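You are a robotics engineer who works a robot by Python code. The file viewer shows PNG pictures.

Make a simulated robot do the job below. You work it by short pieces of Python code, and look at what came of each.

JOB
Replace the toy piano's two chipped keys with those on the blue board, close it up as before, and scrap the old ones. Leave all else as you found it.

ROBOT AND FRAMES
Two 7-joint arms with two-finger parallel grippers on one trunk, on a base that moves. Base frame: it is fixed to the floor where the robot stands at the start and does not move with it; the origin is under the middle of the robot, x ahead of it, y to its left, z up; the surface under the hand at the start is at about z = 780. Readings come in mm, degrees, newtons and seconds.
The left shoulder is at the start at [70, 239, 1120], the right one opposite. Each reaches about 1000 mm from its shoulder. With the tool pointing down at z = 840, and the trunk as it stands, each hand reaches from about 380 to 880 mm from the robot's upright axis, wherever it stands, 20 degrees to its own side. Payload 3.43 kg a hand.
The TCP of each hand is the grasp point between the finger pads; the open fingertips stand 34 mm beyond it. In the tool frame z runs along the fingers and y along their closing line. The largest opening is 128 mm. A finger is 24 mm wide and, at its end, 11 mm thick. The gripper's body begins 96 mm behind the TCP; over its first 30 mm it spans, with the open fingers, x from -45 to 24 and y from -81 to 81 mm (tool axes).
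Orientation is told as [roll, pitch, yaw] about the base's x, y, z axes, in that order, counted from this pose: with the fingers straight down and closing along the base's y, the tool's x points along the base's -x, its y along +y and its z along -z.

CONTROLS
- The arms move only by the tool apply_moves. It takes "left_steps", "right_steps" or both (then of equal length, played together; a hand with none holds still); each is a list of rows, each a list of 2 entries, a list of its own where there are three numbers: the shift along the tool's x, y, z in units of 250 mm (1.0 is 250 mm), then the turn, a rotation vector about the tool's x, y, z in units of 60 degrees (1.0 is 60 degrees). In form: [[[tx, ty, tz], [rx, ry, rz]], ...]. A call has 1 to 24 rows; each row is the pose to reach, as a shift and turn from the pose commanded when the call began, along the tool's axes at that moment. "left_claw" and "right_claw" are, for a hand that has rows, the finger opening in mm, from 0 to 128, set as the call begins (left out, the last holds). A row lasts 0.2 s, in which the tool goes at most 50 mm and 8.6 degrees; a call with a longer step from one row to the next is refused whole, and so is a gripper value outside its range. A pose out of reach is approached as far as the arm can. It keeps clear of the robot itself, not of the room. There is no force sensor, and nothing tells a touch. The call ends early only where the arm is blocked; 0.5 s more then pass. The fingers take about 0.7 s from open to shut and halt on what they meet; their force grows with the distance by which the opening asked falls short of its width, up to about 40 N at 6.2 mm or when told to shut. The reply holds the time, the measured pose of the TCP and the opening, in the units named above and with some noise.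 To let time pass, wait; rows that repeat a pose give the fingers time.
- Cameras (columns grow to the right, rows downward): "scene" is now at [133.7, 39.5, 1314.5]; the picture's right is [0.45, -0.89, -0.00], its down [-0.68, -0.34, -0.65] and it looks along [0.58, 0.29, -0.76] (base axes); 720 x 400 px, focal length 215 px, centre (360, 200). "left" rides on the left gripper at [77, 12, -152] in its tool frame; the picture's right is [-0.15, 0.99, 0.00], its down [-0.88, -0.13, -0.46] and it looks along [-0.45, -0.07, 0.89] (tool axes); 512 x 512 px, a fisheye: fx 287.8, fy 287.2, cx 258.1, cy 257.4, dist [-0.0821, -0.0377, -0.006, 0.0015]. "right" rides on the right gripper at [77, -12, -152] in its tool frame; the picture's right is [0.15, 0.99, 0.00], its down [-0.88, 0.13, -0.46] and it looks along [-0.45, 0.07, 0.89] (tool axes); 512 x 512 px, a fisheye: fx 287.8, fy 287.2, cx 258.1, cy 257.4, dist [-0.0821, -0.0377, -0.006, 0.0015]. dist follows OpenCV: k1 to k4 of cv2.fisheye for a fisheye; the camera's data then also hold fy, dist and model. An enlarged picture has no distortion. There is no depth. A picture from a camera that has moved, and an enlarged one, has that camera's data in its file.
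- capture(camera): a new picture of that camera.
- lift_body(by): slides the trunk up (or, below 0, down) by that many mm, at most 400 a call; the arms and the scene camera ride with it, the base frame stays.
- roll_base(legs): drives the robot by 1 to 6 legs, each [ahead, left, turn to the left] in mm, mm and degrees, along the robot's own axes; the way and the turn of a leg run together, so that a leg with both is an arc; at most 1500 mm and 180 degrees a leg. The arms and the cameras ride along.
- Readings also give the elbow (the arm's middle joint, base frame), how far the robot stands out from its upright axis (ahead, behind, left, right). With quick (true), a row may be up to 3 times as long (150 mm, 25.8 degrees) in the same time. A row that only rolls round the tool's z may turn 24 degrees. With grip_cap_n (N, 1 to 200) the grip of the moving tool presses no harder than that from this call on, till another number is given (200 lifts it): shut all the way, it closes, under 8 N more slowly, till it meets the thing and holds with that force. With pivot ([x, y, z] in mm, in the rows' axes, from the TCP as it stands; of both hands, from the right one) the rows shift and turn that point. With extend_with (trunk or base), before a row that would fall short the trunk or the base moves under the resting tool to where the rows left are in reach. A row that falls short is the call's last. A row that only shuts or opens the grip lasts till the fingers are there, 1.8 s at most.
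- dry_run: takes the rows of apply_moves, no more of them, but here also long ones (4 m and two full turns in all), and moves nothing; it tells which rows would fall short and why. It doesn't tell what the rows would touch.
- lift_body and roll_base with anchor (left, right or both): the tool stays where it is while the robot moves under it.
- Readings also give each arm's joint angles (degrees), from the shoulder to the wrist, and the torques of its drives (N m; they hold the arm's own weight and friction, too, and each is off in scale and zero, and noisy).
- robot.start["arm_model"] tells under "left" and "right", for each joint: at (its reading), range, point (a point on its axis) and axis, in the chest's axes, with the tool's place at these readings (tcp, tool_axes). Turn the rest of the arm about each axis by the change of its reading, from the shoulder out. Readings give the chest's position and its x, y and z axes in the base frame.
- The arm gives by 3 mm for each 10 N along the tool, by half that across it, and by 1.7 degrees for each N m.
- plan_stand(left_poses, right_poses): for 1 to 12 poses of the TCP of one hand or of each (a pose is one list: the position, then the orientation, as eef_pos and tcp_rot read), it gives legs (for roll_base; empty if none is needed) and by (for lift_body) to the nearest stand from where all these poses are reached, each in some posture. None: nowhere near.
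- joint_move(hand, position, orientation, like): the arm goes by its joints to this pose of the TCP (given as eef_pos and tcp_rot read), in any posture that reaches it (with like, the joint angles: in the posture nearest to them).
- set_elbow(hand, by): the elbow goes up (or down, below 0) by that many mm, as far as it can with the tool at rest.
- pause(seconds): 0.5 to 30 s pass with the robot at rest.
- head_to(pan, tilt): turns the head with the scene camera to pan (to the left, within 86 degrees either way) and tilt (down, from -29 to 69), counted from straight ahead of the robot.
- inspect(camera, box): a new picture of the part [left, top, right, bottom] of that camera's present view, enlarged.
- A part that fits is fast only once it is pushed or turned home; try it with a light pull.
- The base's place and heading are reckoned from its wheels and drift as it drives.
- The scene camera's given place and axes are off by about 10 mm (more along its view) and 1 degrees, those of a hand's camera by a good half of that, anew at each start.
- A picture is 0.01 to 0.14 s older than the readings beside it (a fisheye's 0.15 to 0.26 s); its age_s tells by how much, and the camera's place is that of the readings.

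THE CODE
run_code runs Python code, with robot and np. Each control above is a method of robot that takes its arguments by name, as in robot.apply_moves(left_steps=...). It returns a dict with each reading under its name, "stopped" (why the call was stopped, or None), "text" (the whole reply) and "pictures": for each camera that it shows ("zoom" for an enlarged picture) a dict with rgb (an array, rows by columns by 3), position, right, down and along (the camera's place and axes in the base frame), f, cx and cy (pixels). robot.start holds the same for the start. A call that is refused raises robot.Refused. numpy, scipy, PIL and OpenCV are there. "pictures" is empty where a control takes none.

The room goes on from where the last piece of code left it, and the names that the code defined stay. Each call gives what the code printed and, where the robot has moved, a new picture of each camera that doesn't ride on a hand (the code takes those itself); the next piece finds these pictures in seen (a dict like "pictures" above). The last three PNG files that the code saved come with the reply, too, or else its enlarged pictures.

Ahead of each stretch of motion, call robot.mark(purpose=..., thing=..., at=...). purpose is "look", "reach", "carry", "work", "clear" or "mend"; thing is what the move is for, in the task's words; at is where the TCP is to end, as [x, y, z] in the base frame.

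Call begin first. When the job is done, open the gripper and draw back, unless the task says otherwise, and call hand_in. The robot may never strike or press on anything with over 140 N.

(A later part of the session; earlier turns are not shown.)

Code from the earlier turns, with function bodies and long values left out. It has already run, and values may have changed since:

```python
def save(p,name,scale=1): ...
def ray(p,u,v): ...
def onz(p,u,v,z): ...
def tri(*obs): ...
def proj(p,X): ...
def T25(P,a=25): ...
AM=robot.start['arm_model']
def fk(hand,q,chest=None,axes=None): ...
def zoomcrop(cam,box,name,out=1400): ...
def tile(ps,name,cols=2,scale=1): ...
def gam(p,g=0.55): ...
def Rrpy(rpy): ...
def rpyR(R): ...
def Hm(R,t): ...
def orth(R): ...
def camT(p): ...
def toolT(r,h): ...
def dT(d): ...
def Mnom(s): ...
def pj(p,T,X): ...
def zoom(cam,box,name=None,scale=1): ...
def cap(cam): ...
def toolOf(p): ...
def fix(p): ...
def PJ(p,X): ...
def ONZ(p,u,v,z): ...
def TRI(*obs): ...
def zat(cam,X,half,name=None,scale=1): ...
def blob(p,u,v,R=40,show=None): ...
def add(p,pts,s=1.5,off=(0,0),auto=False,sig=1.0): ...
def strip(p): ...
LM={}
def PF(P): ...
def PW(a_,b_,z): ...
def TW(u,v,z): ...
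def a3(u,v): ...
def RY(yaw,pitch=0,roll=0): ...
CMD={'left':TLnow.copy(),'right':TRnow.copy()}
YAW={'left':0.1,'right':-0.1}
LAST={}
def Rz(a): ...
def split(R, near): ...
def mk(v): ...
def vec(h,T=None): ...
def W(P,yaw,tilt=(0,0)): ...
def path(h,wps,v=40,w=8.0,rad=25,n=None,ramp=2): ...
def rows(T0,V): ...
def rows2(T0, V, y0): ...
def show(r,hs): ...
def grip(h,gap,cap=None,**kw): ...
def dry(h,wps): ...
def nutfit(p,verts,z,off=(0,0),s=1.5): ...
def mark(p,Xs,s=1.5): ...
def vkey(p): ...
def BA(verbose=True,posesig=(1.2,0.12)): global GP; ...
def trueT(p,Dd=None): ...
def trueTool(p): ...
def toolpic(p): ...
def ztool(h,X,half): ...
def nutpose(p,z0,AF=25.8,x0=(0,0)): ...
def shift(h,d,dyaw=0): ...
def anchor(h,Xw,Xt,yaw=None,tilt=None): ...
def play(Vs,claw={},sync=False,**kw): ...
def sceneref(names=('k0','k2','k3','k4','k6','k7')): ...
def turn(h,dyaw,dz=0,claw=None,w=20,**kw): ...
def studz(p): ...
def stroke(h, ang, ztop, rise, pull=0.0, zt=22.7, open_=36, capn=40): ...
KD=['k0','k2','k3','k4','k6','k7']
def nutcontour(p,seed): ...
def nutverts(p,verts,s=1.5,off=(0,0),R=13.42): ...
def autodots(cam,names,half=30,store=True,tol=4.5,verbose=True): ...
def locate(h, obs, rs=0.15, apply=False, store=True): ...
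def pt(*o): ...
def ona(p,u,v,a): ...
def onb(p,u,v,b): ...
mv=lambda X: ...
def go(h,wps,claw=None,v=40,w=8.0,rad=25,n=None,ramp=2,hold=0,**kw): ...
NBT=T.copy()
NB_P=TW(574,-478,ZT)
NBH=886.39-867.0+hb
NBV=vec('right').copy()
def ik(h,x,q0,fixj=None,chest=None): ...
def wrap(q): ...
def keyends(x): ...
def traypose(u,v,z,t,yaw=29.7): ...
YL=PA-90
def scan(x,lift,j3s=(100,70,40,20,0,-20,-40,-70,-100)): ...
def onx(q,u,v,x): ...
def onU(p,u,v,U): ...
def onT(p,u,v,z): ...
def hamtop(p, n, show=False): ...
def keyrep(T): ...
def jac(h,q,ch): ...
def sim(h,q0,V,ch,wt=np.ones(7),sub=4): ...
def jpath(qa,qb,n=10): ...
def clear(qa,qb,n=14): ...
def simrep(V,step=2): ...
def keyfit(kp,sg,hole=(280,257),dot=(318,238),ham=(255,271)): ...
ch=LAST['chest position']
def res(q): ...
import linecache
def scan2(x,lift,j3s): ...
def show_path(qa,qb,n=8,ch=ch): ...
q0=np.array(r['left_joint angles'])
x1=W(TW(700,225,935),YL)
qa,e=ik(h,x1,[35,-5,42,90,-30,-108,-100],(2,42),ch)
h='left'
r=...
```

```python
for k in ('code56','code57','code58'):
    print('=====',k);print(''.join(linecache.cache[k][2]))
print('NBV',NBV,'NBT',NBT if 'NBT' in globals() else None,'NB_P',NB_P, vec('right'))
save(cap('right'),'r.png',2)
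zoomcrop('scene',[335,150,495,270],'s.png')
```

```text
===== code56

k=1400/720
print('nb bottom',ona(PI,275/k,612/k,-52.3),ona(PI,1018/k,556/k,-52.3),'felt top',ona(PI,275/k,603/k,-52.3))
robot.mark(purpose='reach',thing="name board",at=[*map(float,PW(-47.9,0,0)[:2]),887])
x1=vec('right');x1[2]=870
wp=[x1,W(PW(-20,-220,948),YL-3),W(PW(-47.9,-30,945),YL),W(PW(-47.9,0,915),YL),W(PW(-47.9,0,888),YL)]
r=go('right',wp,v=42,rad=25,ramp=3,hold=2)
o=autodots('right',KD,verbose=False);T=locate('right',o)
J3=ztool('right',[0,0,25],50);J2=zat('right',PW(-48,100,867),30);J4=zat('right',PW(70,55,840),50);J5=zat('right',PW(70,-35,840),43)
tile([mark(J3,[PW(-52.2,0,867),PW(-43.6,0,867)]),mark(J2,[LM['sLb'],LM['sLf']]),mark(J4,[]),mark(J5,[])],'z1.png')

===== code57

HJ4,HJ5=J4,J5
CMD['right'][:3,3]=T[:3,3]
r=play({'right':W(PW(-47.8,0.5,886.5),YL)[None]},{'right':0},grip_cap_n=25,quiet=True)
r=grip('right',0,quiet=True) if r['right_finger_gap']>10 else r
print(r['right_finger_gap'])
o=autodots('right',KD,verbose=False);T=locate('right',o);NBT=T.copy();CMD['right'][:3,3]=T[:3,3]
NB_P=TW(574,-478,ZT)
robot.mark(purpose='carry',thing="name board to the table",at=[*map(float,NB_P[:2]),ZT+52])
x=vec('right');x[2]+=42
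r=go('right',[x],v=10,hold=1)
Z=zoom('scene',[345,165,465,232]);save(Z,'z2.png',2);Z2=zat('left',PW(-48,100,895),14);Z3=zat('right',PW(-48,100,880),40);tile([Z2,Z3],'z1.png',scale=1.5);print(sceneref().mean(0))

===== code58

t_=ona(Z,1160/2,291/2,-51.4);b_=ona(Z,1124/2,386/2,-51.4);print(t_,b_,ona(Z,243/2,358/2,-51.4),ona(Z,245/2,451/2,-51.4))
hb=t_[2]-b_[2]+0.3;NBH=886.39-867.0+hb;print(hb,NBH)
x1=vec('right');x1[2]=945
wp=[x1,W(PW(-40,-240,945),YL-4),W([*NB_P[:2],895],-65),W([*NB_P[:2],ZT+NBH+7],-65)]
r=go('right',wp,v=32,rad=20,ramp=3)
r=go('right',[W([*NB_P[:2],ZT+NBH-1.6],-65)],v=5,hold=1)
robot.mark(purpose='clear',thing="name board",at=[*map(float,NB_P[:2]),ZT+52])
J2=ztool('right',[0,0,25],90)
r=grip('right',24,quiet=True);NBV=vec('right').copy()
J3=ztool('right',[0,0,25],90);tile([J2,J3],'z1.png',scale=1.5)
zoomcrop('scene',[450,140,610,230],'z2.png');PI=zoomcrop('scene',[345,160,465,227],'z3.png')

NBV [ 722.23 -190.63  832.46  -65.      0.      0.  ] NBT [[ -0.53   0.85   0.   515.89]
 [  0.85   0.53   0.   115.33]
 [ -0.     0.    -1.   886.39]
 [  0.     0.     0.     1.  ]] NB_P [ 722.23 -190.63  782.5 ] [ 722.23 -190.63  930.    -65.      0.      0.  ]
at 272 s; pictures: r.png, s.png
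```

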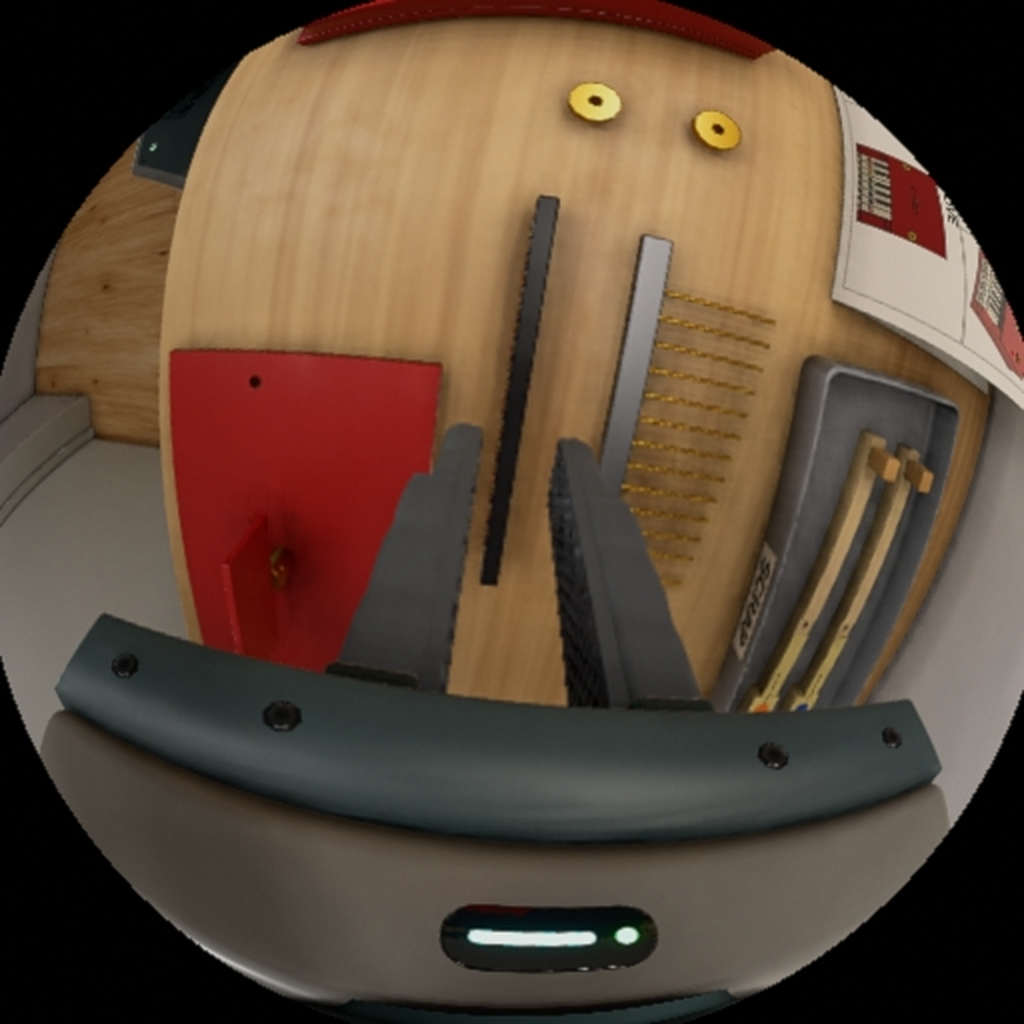

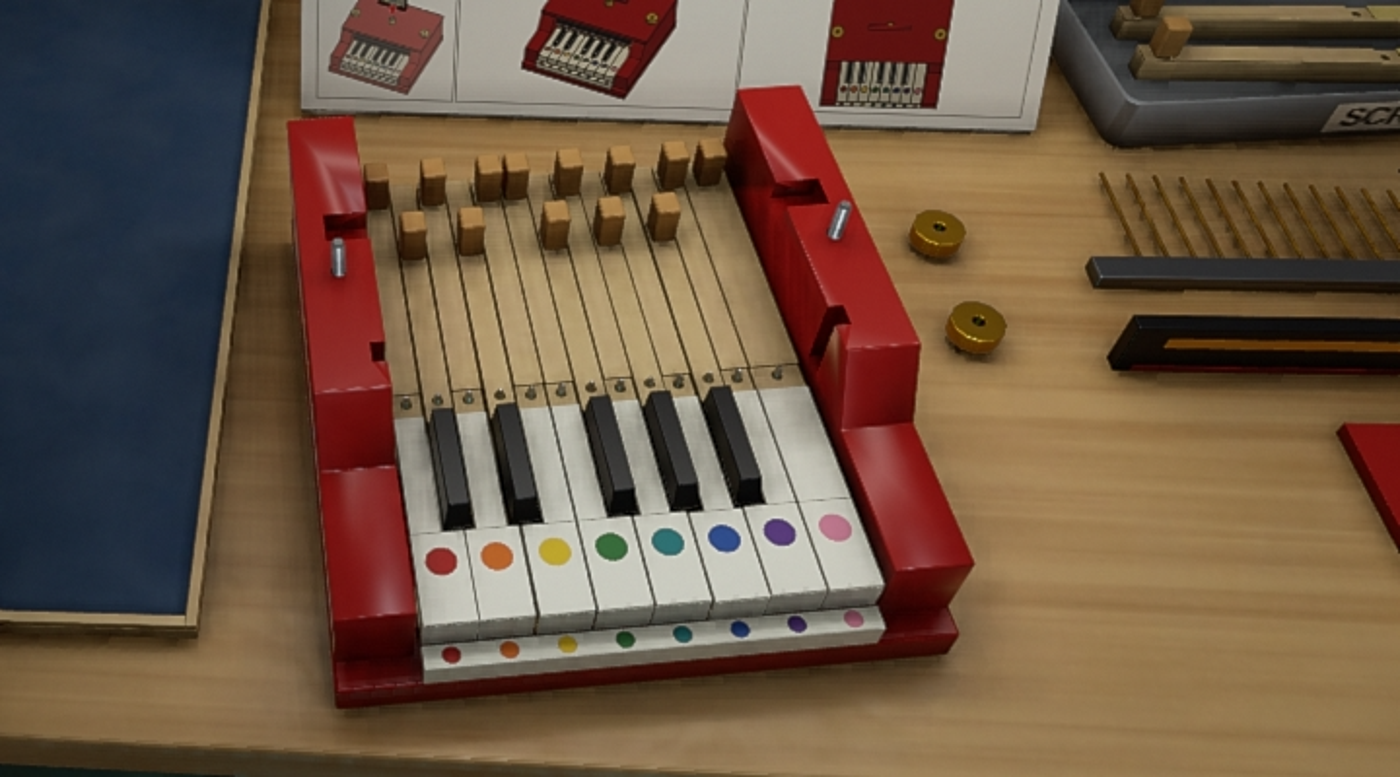

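```python
h='right'
E1=ztool(h,[101,0,113],20);E2=ztool(h,[-101,0,113],14)
tile([gam(E1,0.6),gam(E2,0.6)],'k.png',scale=1.5)
print(NBH)
```

```text
51.56442868319657
at 272 s; pictures: k.png
```

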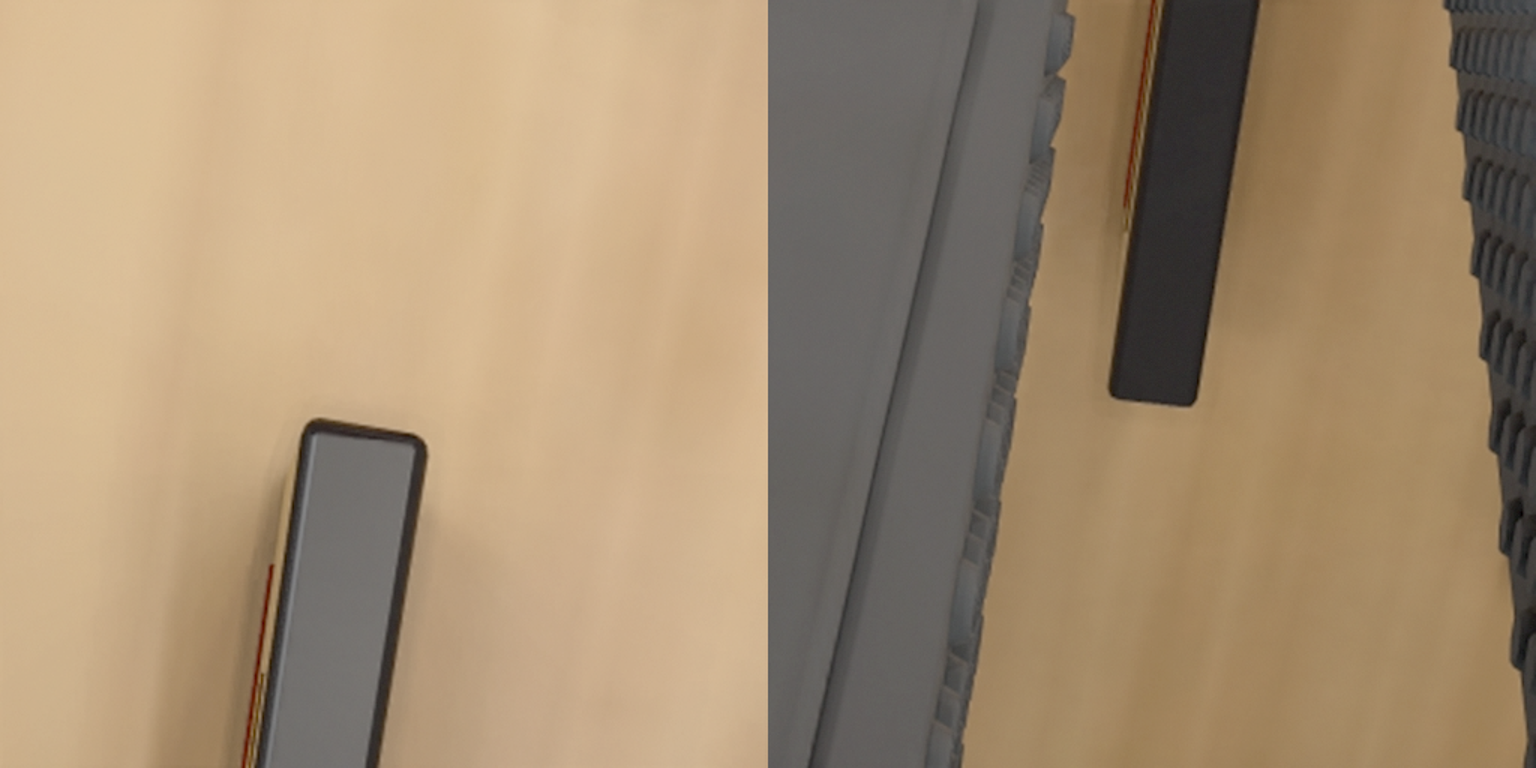

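```python
def ends(E1,c1,E2,c2,zs,L):
    best=None
    for z in zs:
        A=[onT(E1,u/1.5,v/1.5,z) for u,v in c1];B=[onT(E2,(u-768)/1.5,v/1.5,z) for u,v in c2]
        a,b=np.mean(A,0),np.mean(B,0);l=np.linalg.norm(a-b)
        print(z,a.round(2),b.round(2),'len',l.round(2),'w',np.linalg.norm(A[0]-A[1]).round(2),np.linalg.norm(B[0]-B[1]).round(2),'centre',((a+b)/2).round(2),'ang',np.degrees(np.arctan2((a-b)[1],(a-b)[0])).round(2))
ends(E1,[(304,415),(431,434)],E2,[(1108,401),(1197,408)],(110,111,112,113,114,115),202.6)
```

```text
110 [ 99.98  -0.26 110.  ] [-101.82    0.2   110.  ] len 201.8 w 9.66 9.54 centre [ -0.92  -0.03 110.  ] ang -0.13
111 [100.09  -0.22 111.  ] [-102.5     0.24  111.  ] len 202.59 w 9.7 9.58 centre [ -1.21   0.01 111.  ] ang -0.13
112 [100.2   -0.18 112.  ] [-103.18    0.28  112.  ] len 203.38 w 9.74 9.61 centre [ -1.49   0.05 112.  ] ang -0.13
113 [100.31  -0.14 113.  ] [-103.87    0.32  113.  ] len 204.17 w 9.77 9.65 centre [ -1.78   0.09 113.  ] ang -0.13
114 [100.41  -0.11 114.  ] [-104.55    0.36  114.  ] len 204.96 w 9.81 9.69 centre [ -2.07   0.13 114.  ] ang -0.13
115 [100.52  -0.07 115.  ] [-105.23    0.4   115.  ] len 205.75 w 9.85 9.73 centre [ -2.35   0.17 115.  ] ang -0.13
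at 272 s; pictures: none, as the robot has not moved
```

```python
h='right'
CMD[h]=mk(W([722.23,-190.63,926.1],-65));YAW[h]=-65.
Pg=(CMD[h]@np.array([-1.3,0,111.5-19.4,1]))[:3];print(Pg)
robot.mark(purpose='reach',thing='name board',at=Pg.tolist())
r=go(h,[W(Pg,-65)],v=25,ramp=3,hold=2)
E1=ztool(h,[101,0,20],22);E2=ztool(h,[0,0,25],60);E3=ztool(h,[-101,0,20],20)
tile([gam(E1,0.6),gam(E2,0.6),gam(E3,0.6)],'k.png',cols=3)
```

```text
[ 722.78 -191.81  834.  ]
right rows 9 err [ 1.02  1.51 -0.5   0.2  -0.05 -0.13]
right pos [ 723.8 -190.3  833.5] PF [ -32.02 -369.56] yaw -64.8 tilt [-0.05 -0.13] gap 24.0 
   j [90.3, 27.5, -98.3, 74.2, -87.8, 82.0, -68.7] elb [465.3, -410.4, 1117.4] 
   tq [29.86, -1.66, 10.27, -2.36, -0.02, -0.47, -0.41]
t 274.0 chest [5.4, 0.2, 1120.0] stopped None
at 274 s; pictures: scene, k.png
```

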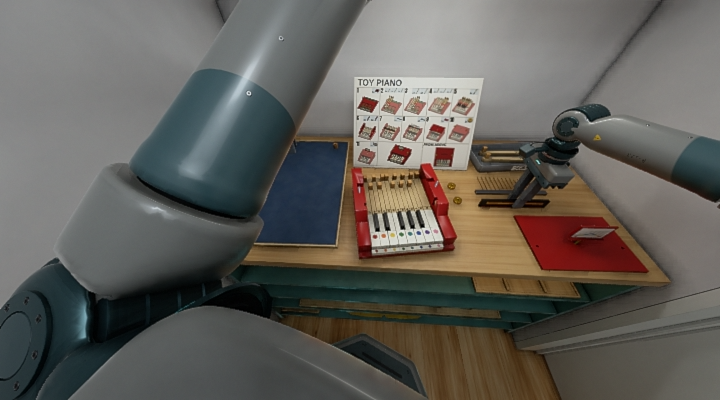

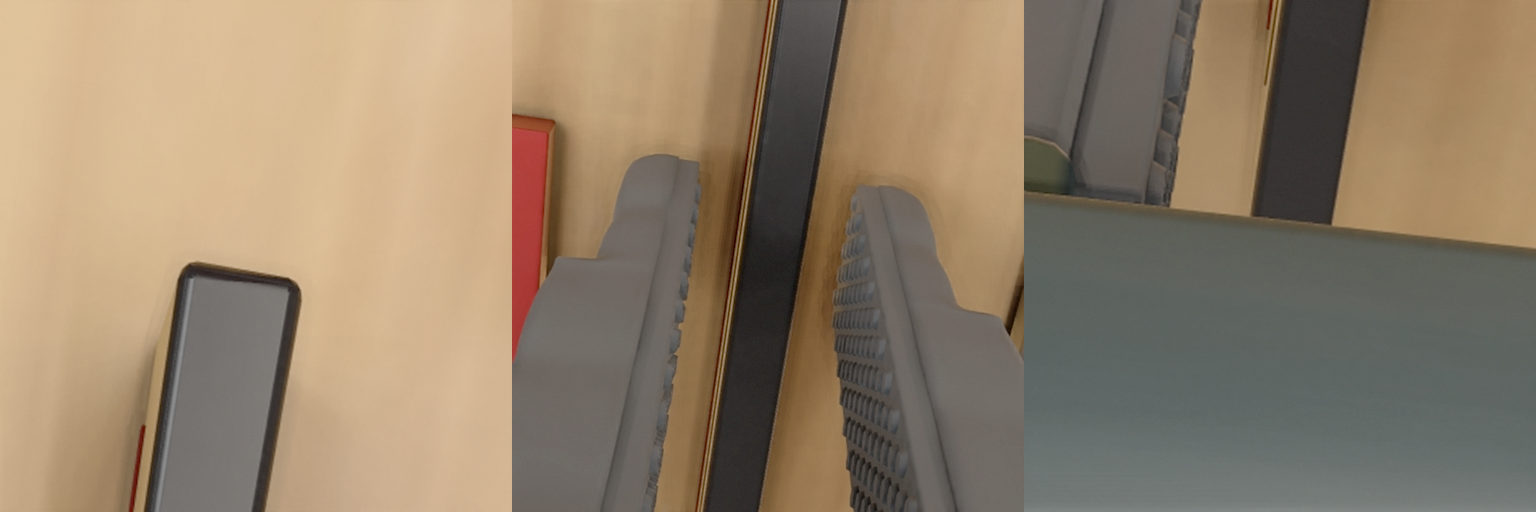

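```python
h='right'
print(onT(E1,181,260,20),onT(E1,303,281,20),onT(E3,1252-1024,215,20),onT(E3,1333-1024,224,20))
r=grip(h,0,25,quiet=True);print(r['right_finger_gap'])
if r['right_finger_gap']>10.5: r=grip(h,0,quiet=True);print(r['right_finger_gap'])
E1g=ztool(h,[101,0,20],22)
robot.mark(purpose='carry',thing='name board to its slots in the piano',at=[float(v) for v in PW(-47.8,0,886.4)])
x0=vec(h)
wps=[W(x0[:3]+[0,0,55],-65),W(PW(-40,-250,952),YL-4),W(PW(-47.9,0,952),YL),W(PW(-47.9,0,926),YL)]
V=path(h,wps,v=34,rad=20,ramp=3);V=np.vstack([V,V[-1:],V[-1:]])
Q=sim(h,np.array(r['right_joint angles']),np.vstack([x0,V]),r['chest position'],sub=2);print(Q.min(0).round(),Q.max(0).round(),np.round(AM[h]['range']).tolist())
r=play({h:V},{})
ob=autodots(h,KD,half=22,tol=8);T=locate(h,ob)
E1=ztool(h,[101,0,20],22);E2=zat(h,PW(-48,100,875),30);E3=ztool(h,[-70,0,20],25)
tile([gam(E1g,0.6),gam(E1,0.6),mark(E2,[LM['sLb'],LM['sLf']],1),gam(E3,0.6)],'k.png',cols=2,scale=1.5)
zoomcrop('scene',[345,155,465,235],'s.png')
```

```text
[102.    -4.91  20.  ] [102.08   4.63  20.  ] [-96.24  -4.35  20.  ] [-96.23   5.2   20.  ]
9.0
[ 91.   2. -98.  74. -87.  83. -69.] [101.  28. -93.  95. -79.  90. -29.] [[-66.0, 170.0], [-23.0, 147.0], [-147.0, 147.0], [2.0, 144.0], [-164.0, 164.0], [-115.0, 115.0], [-172.0, 172.0]]
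right rows 19 err [-0.76  1.72 -2.3   0.42  0.03  0.14]
right pos [513.3 116.1 923.7] PF [-47.63   1.86] yaw -57.5 tilt [0.03 0.14] gap 9.0 
   j [99.0, 2.1, -94.1, 95.9, -81.5, 85.2, -29.3] elb [492.7, -222.8, 1185.0] 
   tq [26.25, 0.88, 11.4, -3.11, 0.0, -0.41, -0.34]
t 279.6 chest [5.4, 0.8, 1118.6] stopped None
k0 1.09; k2 1.08; k3 1.09; k4 1.08; k6 1.08; k7 1.09; 
located [-48.51   1.72 924.39] [-57.65   0.22   0.04] minus cmd (piano axes) [-0.61  1.72 -1.61] [0.27 0.22 0.04] res 0.01
at 280 s; pictures: scene, k.png, s.png
```

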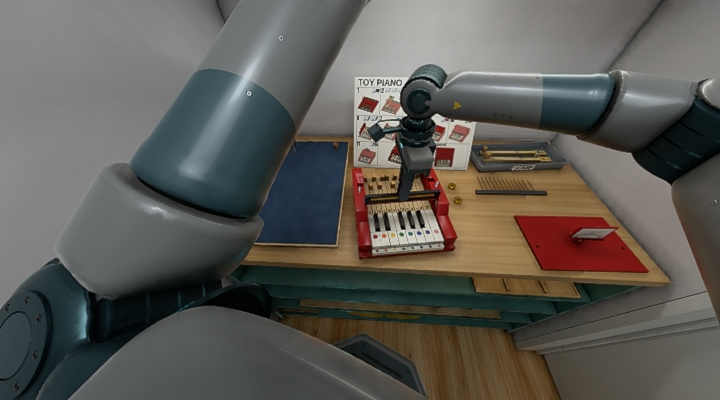

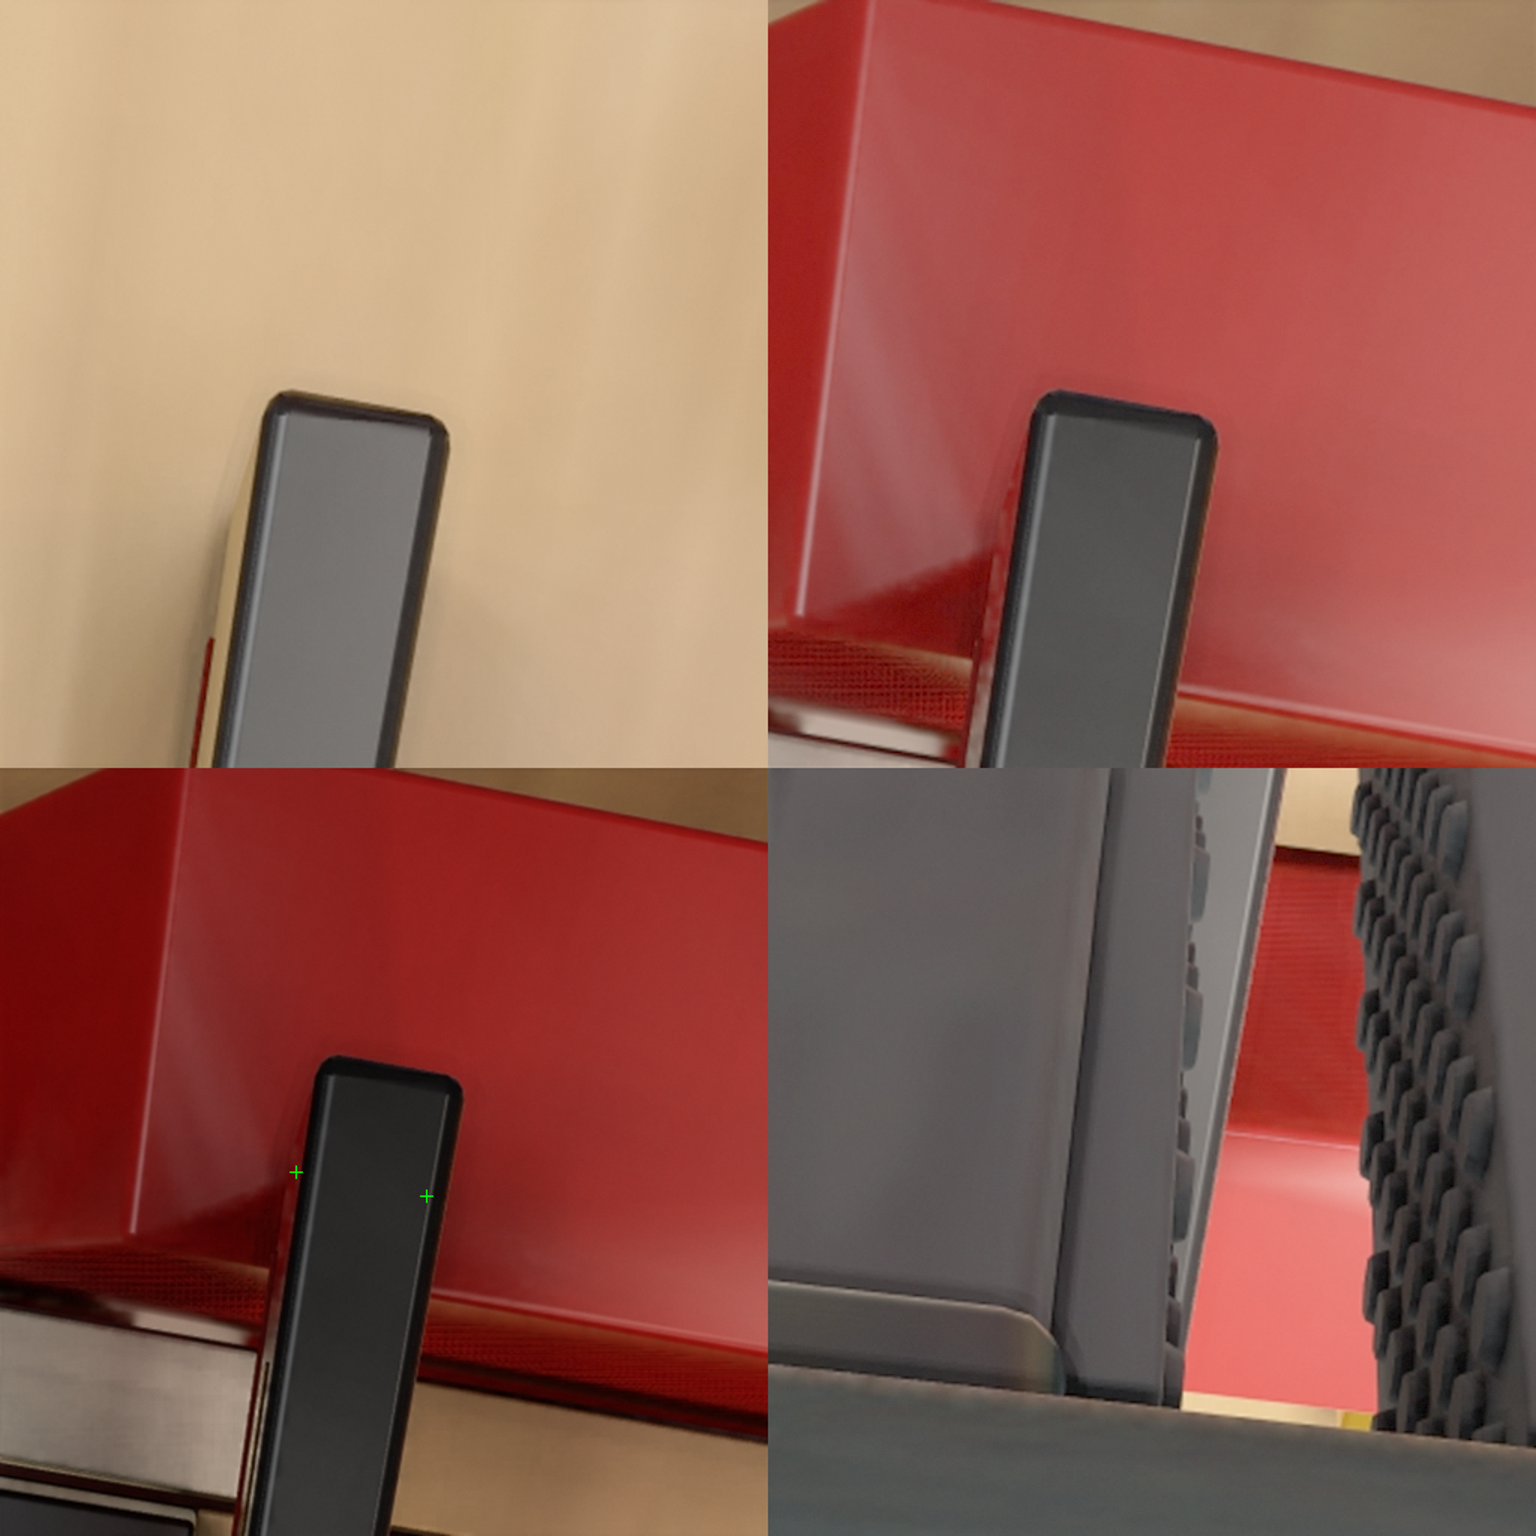

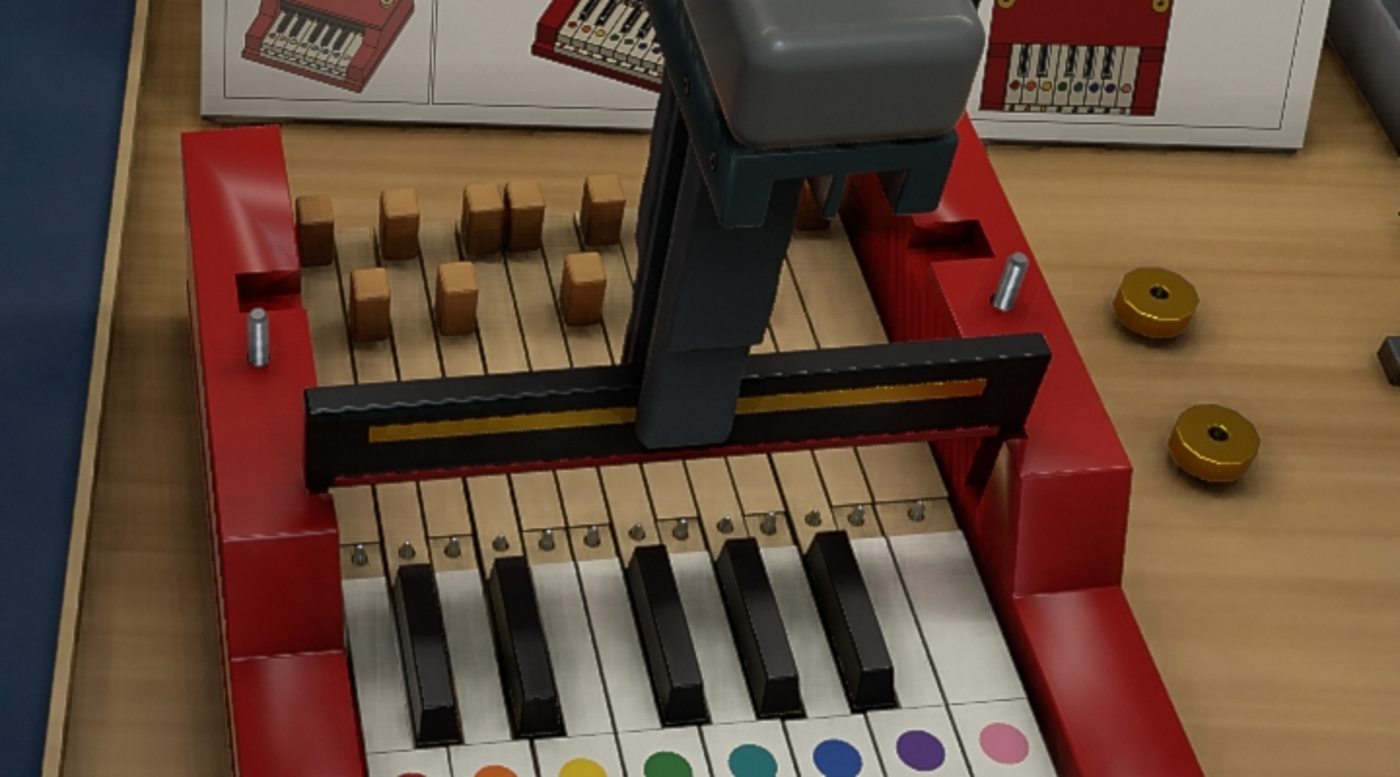

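```python
h='right'
for n in ('sLb','sLf','sRb','sRf'): print(n,PF(LM[n]).round(2))
A=onT(E1,(1034-768)/1.5,386/1.5,20);B=onT(E1,(1222-768)/1.5,419/1.5,20);print(A,B)
e=(A+B)/2
NBH_={'L':np.array([e[0],e[1],51.5]),'R':np.array([e[0]-203,-e[1],51.5])}
def rep(T,pts):
    for n,X in pts.items(): print('  ',n,PF((T@np.r_[X,1])[:3]).round(2))
rep(T,NBH_)
Zr=zat('scene',PW(-48,-100,868),11);Zl=zat('scene',PW(-48,100,868),11)
tile([gam(Zl,0.7),gam(Zr,0.7)],'k.png',cols=1,scale=2)
```

```text
sLb [-42.54 102.56 868.3 ]
sLf [-53.33 102.6  868.19]
sRb [ -42.36 -103.16  867.88]
sRf [ -53.29 -102.79  868.17]
[102.12  -5.21  20.  ] [102.18   4.58  20.  ]
   L [-49.23 104.05 873.25]
   R [-47.65 -98.94 872.52]
at 280 s; pictures: k.png
```

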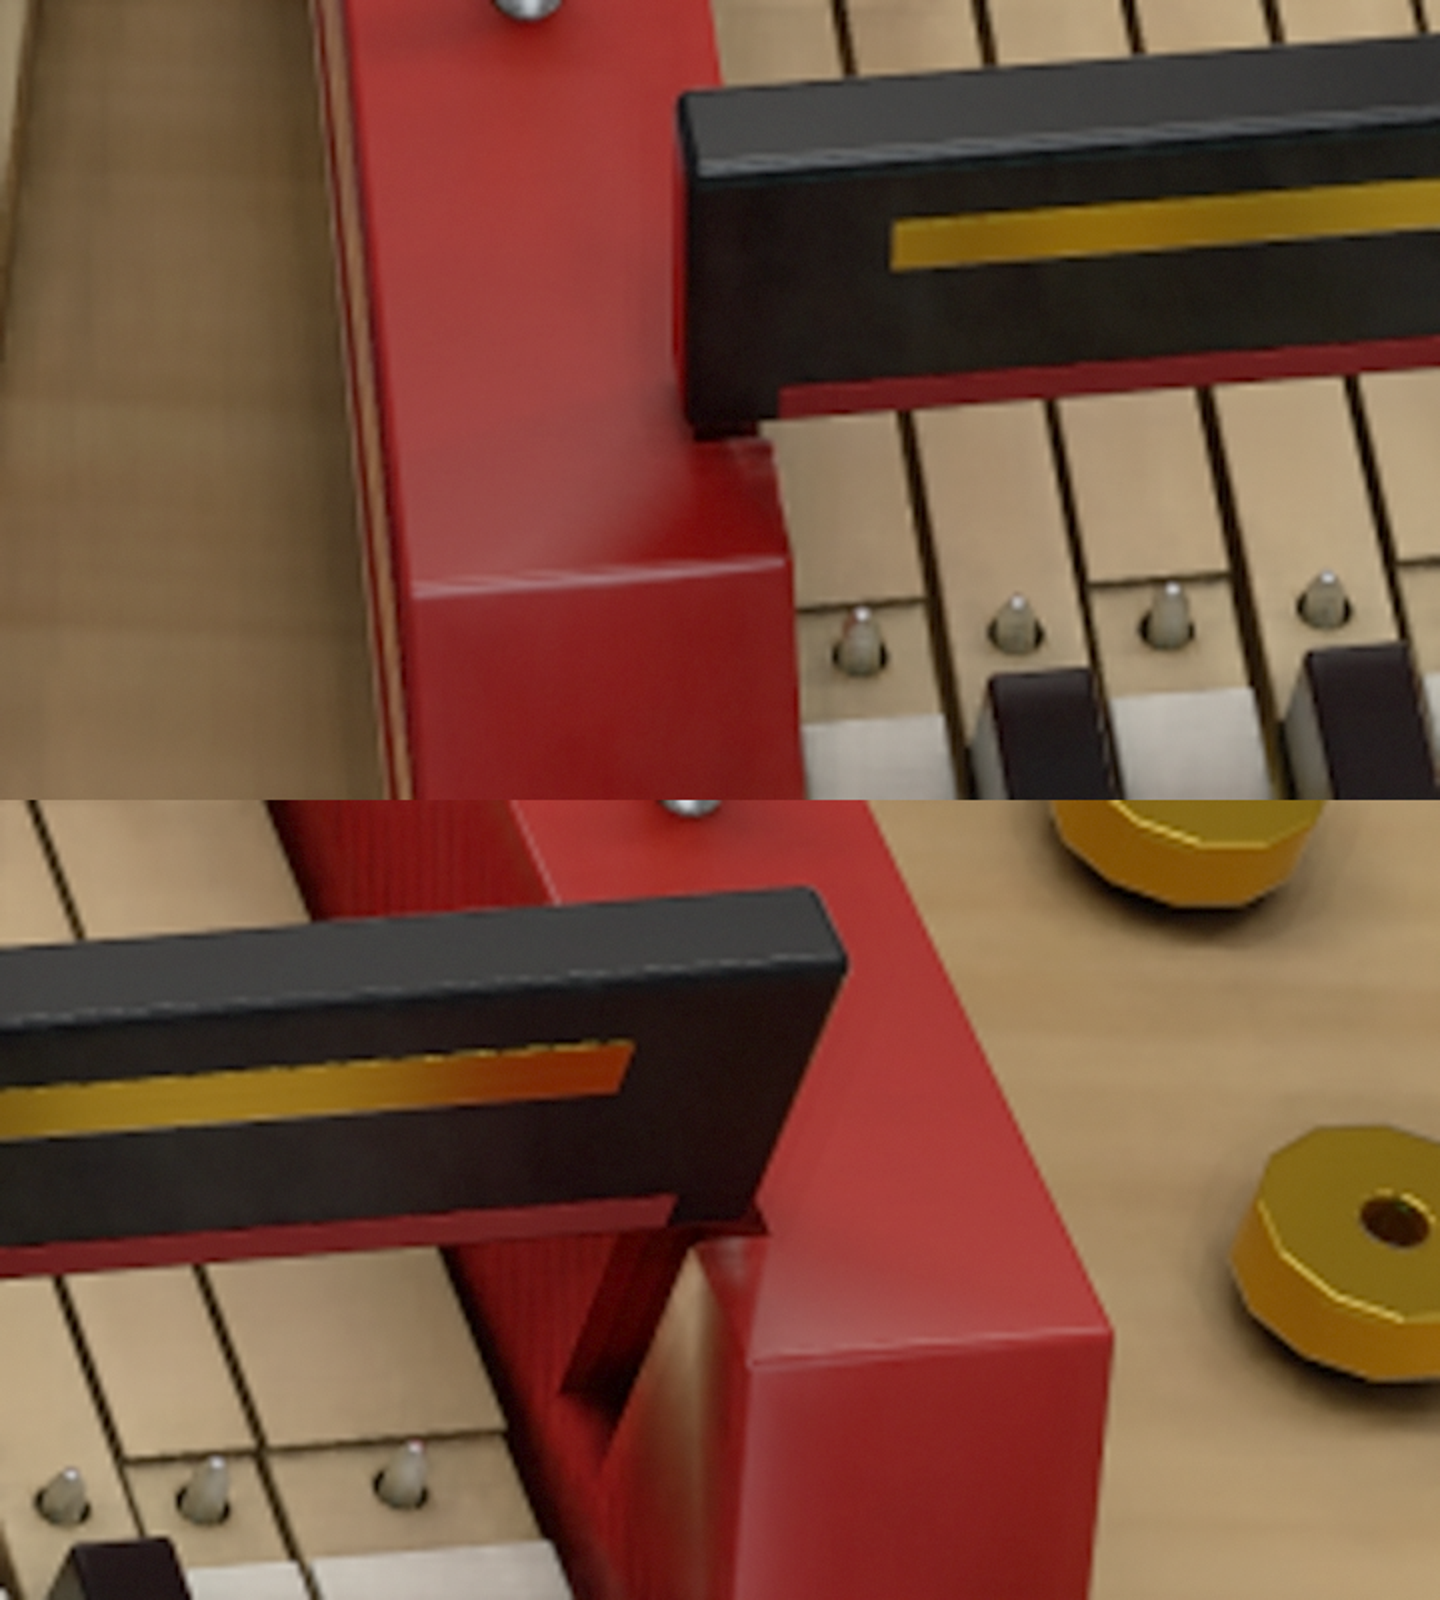

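```python
h='right'
x=vec(h);p_=PF(x[:3])+[0.55,-2.7,-2.2];x[:3]=PW(*p_);x[3]-=0.42
r=go(h,[x],v=3,w=1,hold=2)
ob=autodots(h,KD,half=22,tol=8);T=locate(h,ob);rep(T,NBH_)
Zr=zat('scene',PW(-48,-100,868),11);Zl=zat('scene',PW(-48,100,868),11)
tile([gam(Zl,0.7),gam(Zr,0.7)],'k.png',cols=2,scale=1.1)
```

```text
right rows 5 err [-0.06  2.81 -1.1   0.34 -0.17 -0.11]
right pos [515.9 115.2 922.7] PF [-45.91  -0.29] yaw -58.0 tilt [-0.17 -0.11] gap 9.0 
   j [99.0, 2.2, -94.4, 95.8, -81.9, 85.2, -29.1] elb [492.7, -222.8, 1185.0] 
   tq [25.91, 0.6, 11.33, -2.76, 0.12, -0.3, -0.42]
t 280.6 chest [5.4, 0.8, 1118.6] stopped None
k0 1.08; k2 1.08; k3 1.08; k4 1.08; k6 1.08; k7 1.09; 
located [-47.55  -0.92 921.83] [-58.12  -0.2   -0.25] minus cmd (piano axes) [-0.2   1.78 -1.97] [ 0.22 -0.2  -0.25] res 0.04
   L [-47.41 100.96 869.8 ]
   R [ -47.5  -102.04  870.85]
at 281 s; pictures: scene, k.png
```

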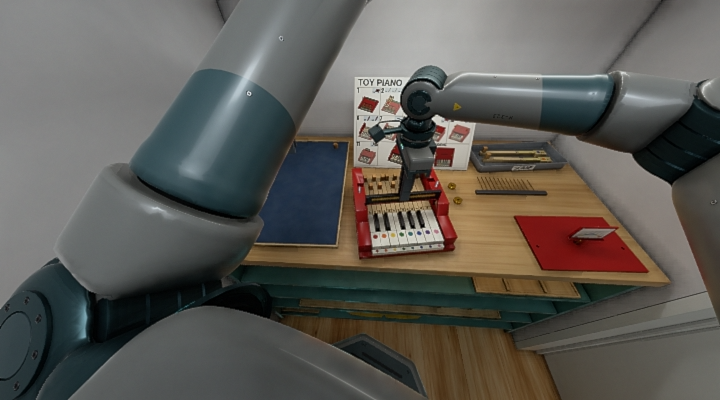

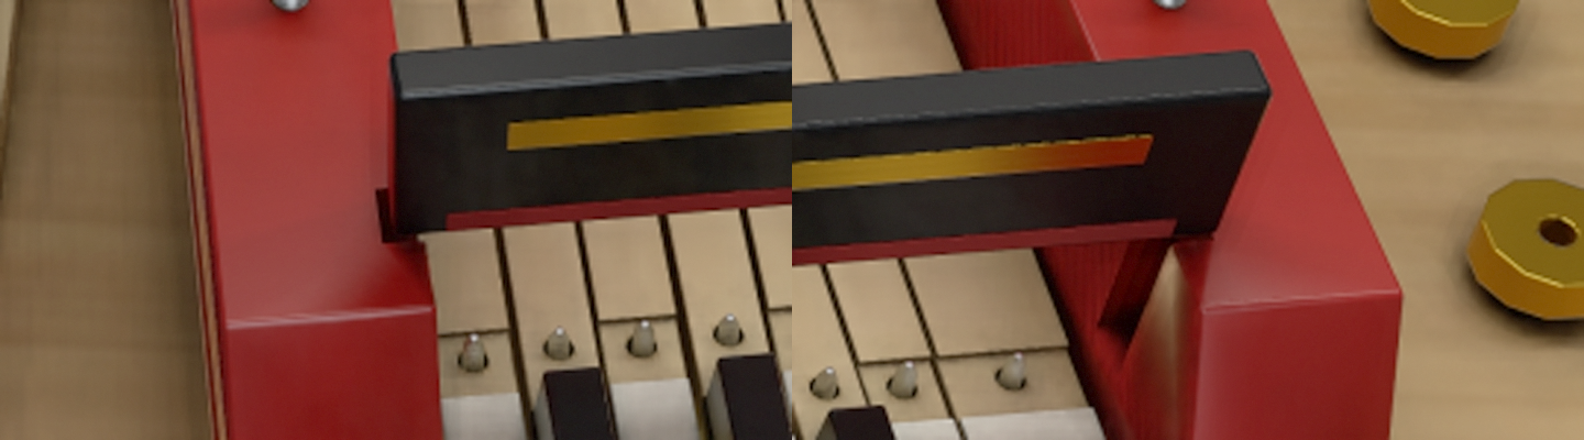

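```python
h='right'
x=vec(h);p_=PF(x[:3]);x1=x.copy();x1[:3]=PW(*(p_+[-0.4,0.4,-1.2]));x2=x.copy();x2[:3]=PW(*(p_+[-0.4,0.4,-7.5]))
r=go(h,[x1,x2],v=2,w=1,rad=1,hold=2)
ob=autodots(h,KD,half=22,tol=8);T=locate(h,ob);rep(T,NBH_)
Zr=zat('scene',PW(-48,-100,868),11);Zl=zat('scene',PW(-48,100,868),11);E1=ztool(h,[101,0,20],22)
tile([gam(Zl,0.7),gam(Zr,0.7),gam(E1,0.6)],'k.png',cols=2,scale=1.1)
```

```text
right rows 8 err [ 0.49  2.78 -1.    0.44  0.07 -0.31]
right pos [515.9 115.3 915.3] PF [-45.86  -0.2 ] yaw -57.9 tilt [ 0.07 -0.31] gap 9.0 
   j [98.4, 2.2, -94.8, 96.1, -82.7, 84.6, -28.8] elb [494.7, -225.2, 1179.0] 
   tq [25.29, 0.87, 10.39, -2.14, 0.43, -0.07, -0.3]
t 282.3 chest [5.5, 0.9, 1118.6] stopped None
k0 1.09; k2 1.09; k3 1.09; k4 1.09; k6 1.09; k7 1.09; 
located [-47.95  -0.81 914.39] [-57.94   0.01  -0.32] minus cmd (piano axes) [-0.2   1.49 -1.91] [ 0.4   0.01 -0.32] res 0.04
   L [-47.97 101.19 862.61]
   R [ -47.42 -101.8   863.18]
at 282 s; pictures: scene, k.png
```

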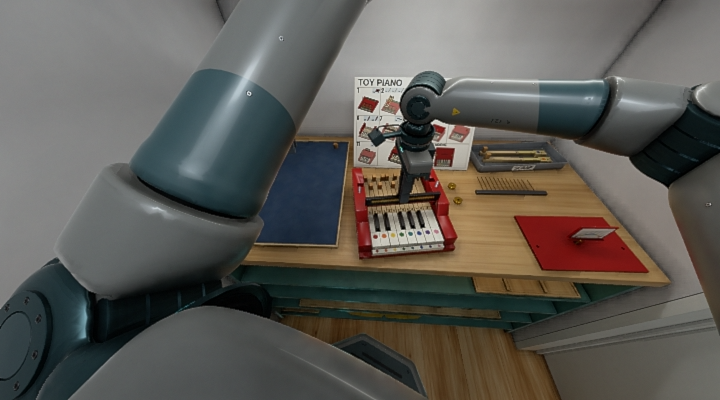

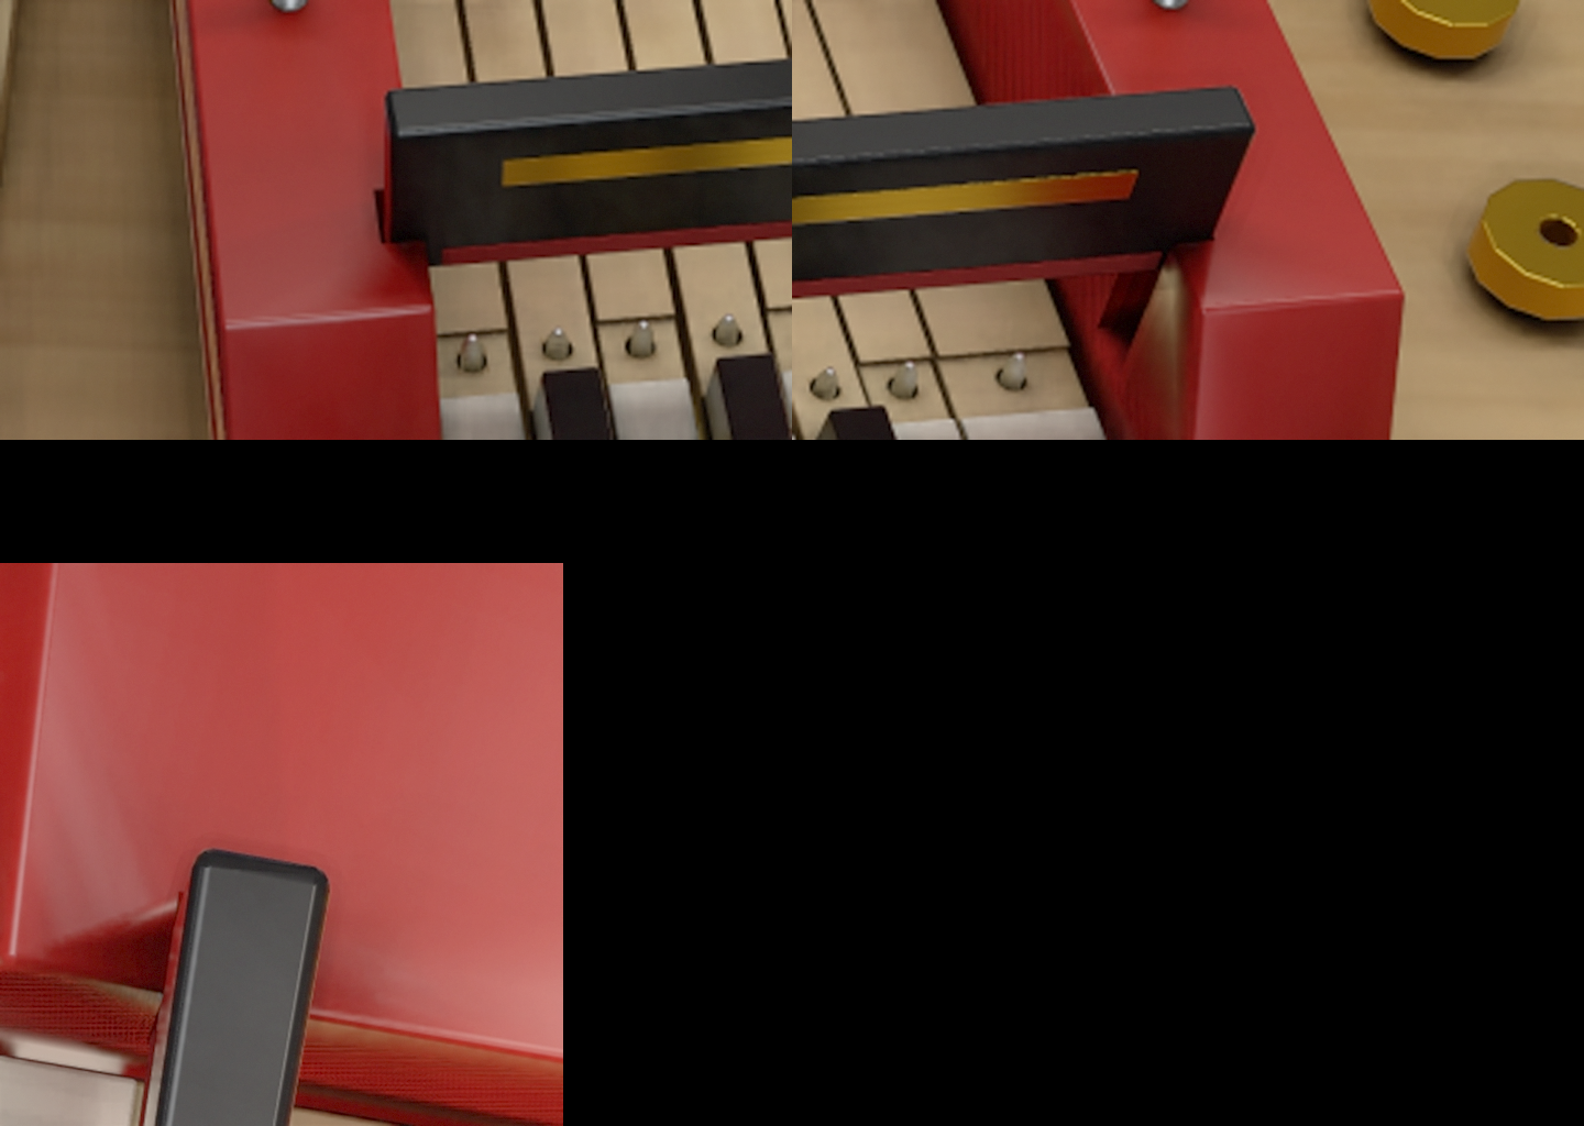

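```python
h='right'
x=vec(h);p_=PF(x[:3]);x[:3]=PW(*(p_+[-0.2,0.1,-28.3]))
r=go(h,[x],v=6,w=1,hold=2)
ob=autodots(h,KD,half=22,tol=8);T=locate(h,ob);rep(T,NBH_)
Zr=zat('scene',PW(-48,-100,868),11);Zl=zat('scene',PW(-48,100,868),11);E1=ztool(h,[101,0,20],22)
tile([gam(Zl,0.7),gam(Zr,0.7),mark(E1,[LM['sLb'],LM['sLf']],1)],'k.png',cols=2,scale=1.1)
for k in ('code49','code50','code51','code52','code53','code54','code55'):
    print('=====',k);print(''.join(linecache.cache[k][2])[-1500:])
```

```text
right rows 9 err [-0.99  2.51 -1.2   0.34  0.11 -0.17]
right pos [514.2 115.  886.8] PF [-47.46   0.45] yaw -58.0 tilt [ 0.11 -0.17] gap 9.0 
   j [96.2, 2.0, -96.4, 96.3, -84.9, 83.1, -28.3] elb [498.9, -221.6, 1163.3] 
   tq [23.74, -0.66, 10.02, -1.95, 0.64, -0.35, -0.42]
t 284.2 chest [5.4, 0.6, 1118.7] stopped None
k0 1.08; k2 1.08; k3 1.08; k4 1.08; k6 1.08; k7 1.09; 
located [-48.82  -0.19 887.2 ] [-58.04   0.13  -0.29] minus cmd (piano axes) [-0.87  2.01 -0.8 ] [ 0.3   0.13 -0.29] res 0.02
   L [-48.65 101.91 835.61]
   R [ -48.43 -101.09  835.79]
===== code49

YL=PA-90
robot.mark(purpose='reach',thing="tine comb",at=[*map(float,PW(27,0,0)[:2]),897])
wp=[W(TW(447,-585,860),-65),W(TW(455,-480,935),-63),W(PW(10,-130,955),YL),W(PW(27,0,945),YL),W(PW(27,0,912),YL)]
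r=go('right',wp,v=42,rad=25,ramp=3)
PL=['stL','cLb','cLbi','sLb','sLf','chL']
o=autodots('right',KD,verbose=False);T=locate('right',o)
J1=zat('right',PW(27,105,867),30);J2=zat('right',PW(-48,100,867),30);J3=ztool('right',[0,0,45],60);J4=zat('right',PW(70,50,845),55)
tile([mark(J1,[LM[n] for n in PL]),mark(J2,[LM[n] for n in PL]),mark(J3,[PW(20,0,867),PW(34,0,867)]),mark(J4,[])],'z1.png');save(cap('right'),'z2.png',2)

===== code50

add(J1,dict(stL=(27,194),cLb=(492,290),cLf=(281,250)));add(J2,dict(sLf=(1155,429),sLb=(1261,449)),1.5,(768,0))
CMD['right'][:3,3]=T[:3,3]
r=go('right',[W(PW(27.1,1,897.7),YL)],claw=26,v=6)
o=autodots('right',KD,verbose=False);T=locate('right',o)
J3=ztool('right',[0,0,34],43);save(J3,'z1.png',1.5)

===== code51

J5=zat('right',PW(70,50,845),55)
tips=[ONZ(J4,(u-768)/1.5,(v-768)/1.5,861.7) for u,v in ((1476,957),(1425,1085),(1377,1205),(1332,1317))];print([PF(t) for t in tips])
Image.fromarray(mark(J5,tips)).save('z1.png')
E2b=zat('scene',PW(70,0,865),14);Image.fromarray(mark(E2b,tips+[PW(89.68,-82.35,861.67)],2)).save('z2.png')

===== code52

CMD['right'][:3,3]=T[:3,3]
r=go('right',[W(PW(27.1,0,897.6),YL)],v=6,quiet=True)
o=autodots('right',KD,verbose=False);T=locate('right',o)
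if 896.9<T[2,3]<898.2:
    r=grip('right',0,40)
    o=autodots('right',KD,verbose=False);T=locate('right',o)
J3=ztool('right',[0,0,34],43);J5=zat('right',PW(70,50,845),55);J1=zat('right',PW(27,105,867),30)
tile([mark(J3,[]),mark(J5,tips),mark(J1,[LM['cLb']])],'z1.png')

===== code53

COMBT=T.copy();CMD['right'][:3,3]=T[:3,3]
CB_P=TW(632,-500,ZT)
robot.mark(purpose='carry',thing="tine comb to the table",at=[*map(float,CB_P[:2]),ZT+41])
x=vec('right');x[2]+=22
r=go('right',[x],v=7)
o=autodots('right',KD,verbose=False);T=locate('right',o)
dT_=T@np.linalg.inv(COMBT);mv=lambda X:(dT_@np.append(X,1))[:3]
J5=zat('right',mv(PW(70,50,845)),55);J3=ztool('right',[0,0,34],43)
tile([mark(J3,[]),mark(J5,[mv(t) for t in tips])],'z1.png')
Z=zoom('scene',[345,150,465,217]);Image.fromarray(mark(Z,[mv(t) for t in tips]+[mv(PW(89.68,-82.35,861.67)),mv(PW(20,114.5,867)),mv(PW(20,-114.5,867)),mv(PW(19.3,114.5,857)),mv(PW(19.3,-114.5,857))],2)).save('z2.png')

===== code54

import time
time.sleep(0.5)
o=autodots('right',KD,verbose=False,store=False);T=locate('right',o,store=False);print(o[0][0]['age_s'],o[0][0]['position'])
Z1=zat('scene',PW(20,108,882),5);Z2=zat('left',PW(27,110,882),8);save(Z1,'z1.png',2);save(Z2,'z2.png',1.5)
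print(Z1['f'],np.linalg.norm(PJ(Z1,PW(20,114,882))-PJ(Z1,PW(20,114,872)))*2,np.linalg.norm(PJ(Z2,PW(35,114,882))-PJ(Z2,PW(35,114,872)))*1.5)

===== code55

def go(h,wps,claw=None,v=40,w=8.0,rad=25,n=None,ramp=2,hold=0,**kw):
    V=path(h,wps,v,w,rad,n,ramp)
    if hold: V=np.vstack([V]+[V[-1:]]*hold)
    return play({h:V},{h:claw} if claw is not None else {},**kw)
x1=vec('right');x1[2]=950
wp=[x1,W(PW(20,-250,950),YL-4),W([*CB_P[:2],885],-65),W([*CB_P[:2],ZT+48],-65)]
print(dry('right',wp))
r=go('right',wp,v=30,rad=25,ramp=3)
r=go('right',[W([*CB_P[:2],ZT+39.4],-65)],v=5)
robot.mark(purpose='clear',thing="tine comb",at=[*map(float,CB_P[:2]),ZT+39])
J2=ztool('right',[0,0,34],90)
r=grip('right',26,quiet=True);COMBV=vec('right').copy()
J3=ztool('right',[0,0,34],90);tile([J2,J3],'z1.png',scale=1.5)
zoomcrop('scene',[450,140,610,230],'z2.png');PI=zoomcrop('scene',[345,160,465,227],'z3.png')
at 284 s; pictures: scene, k.png
```

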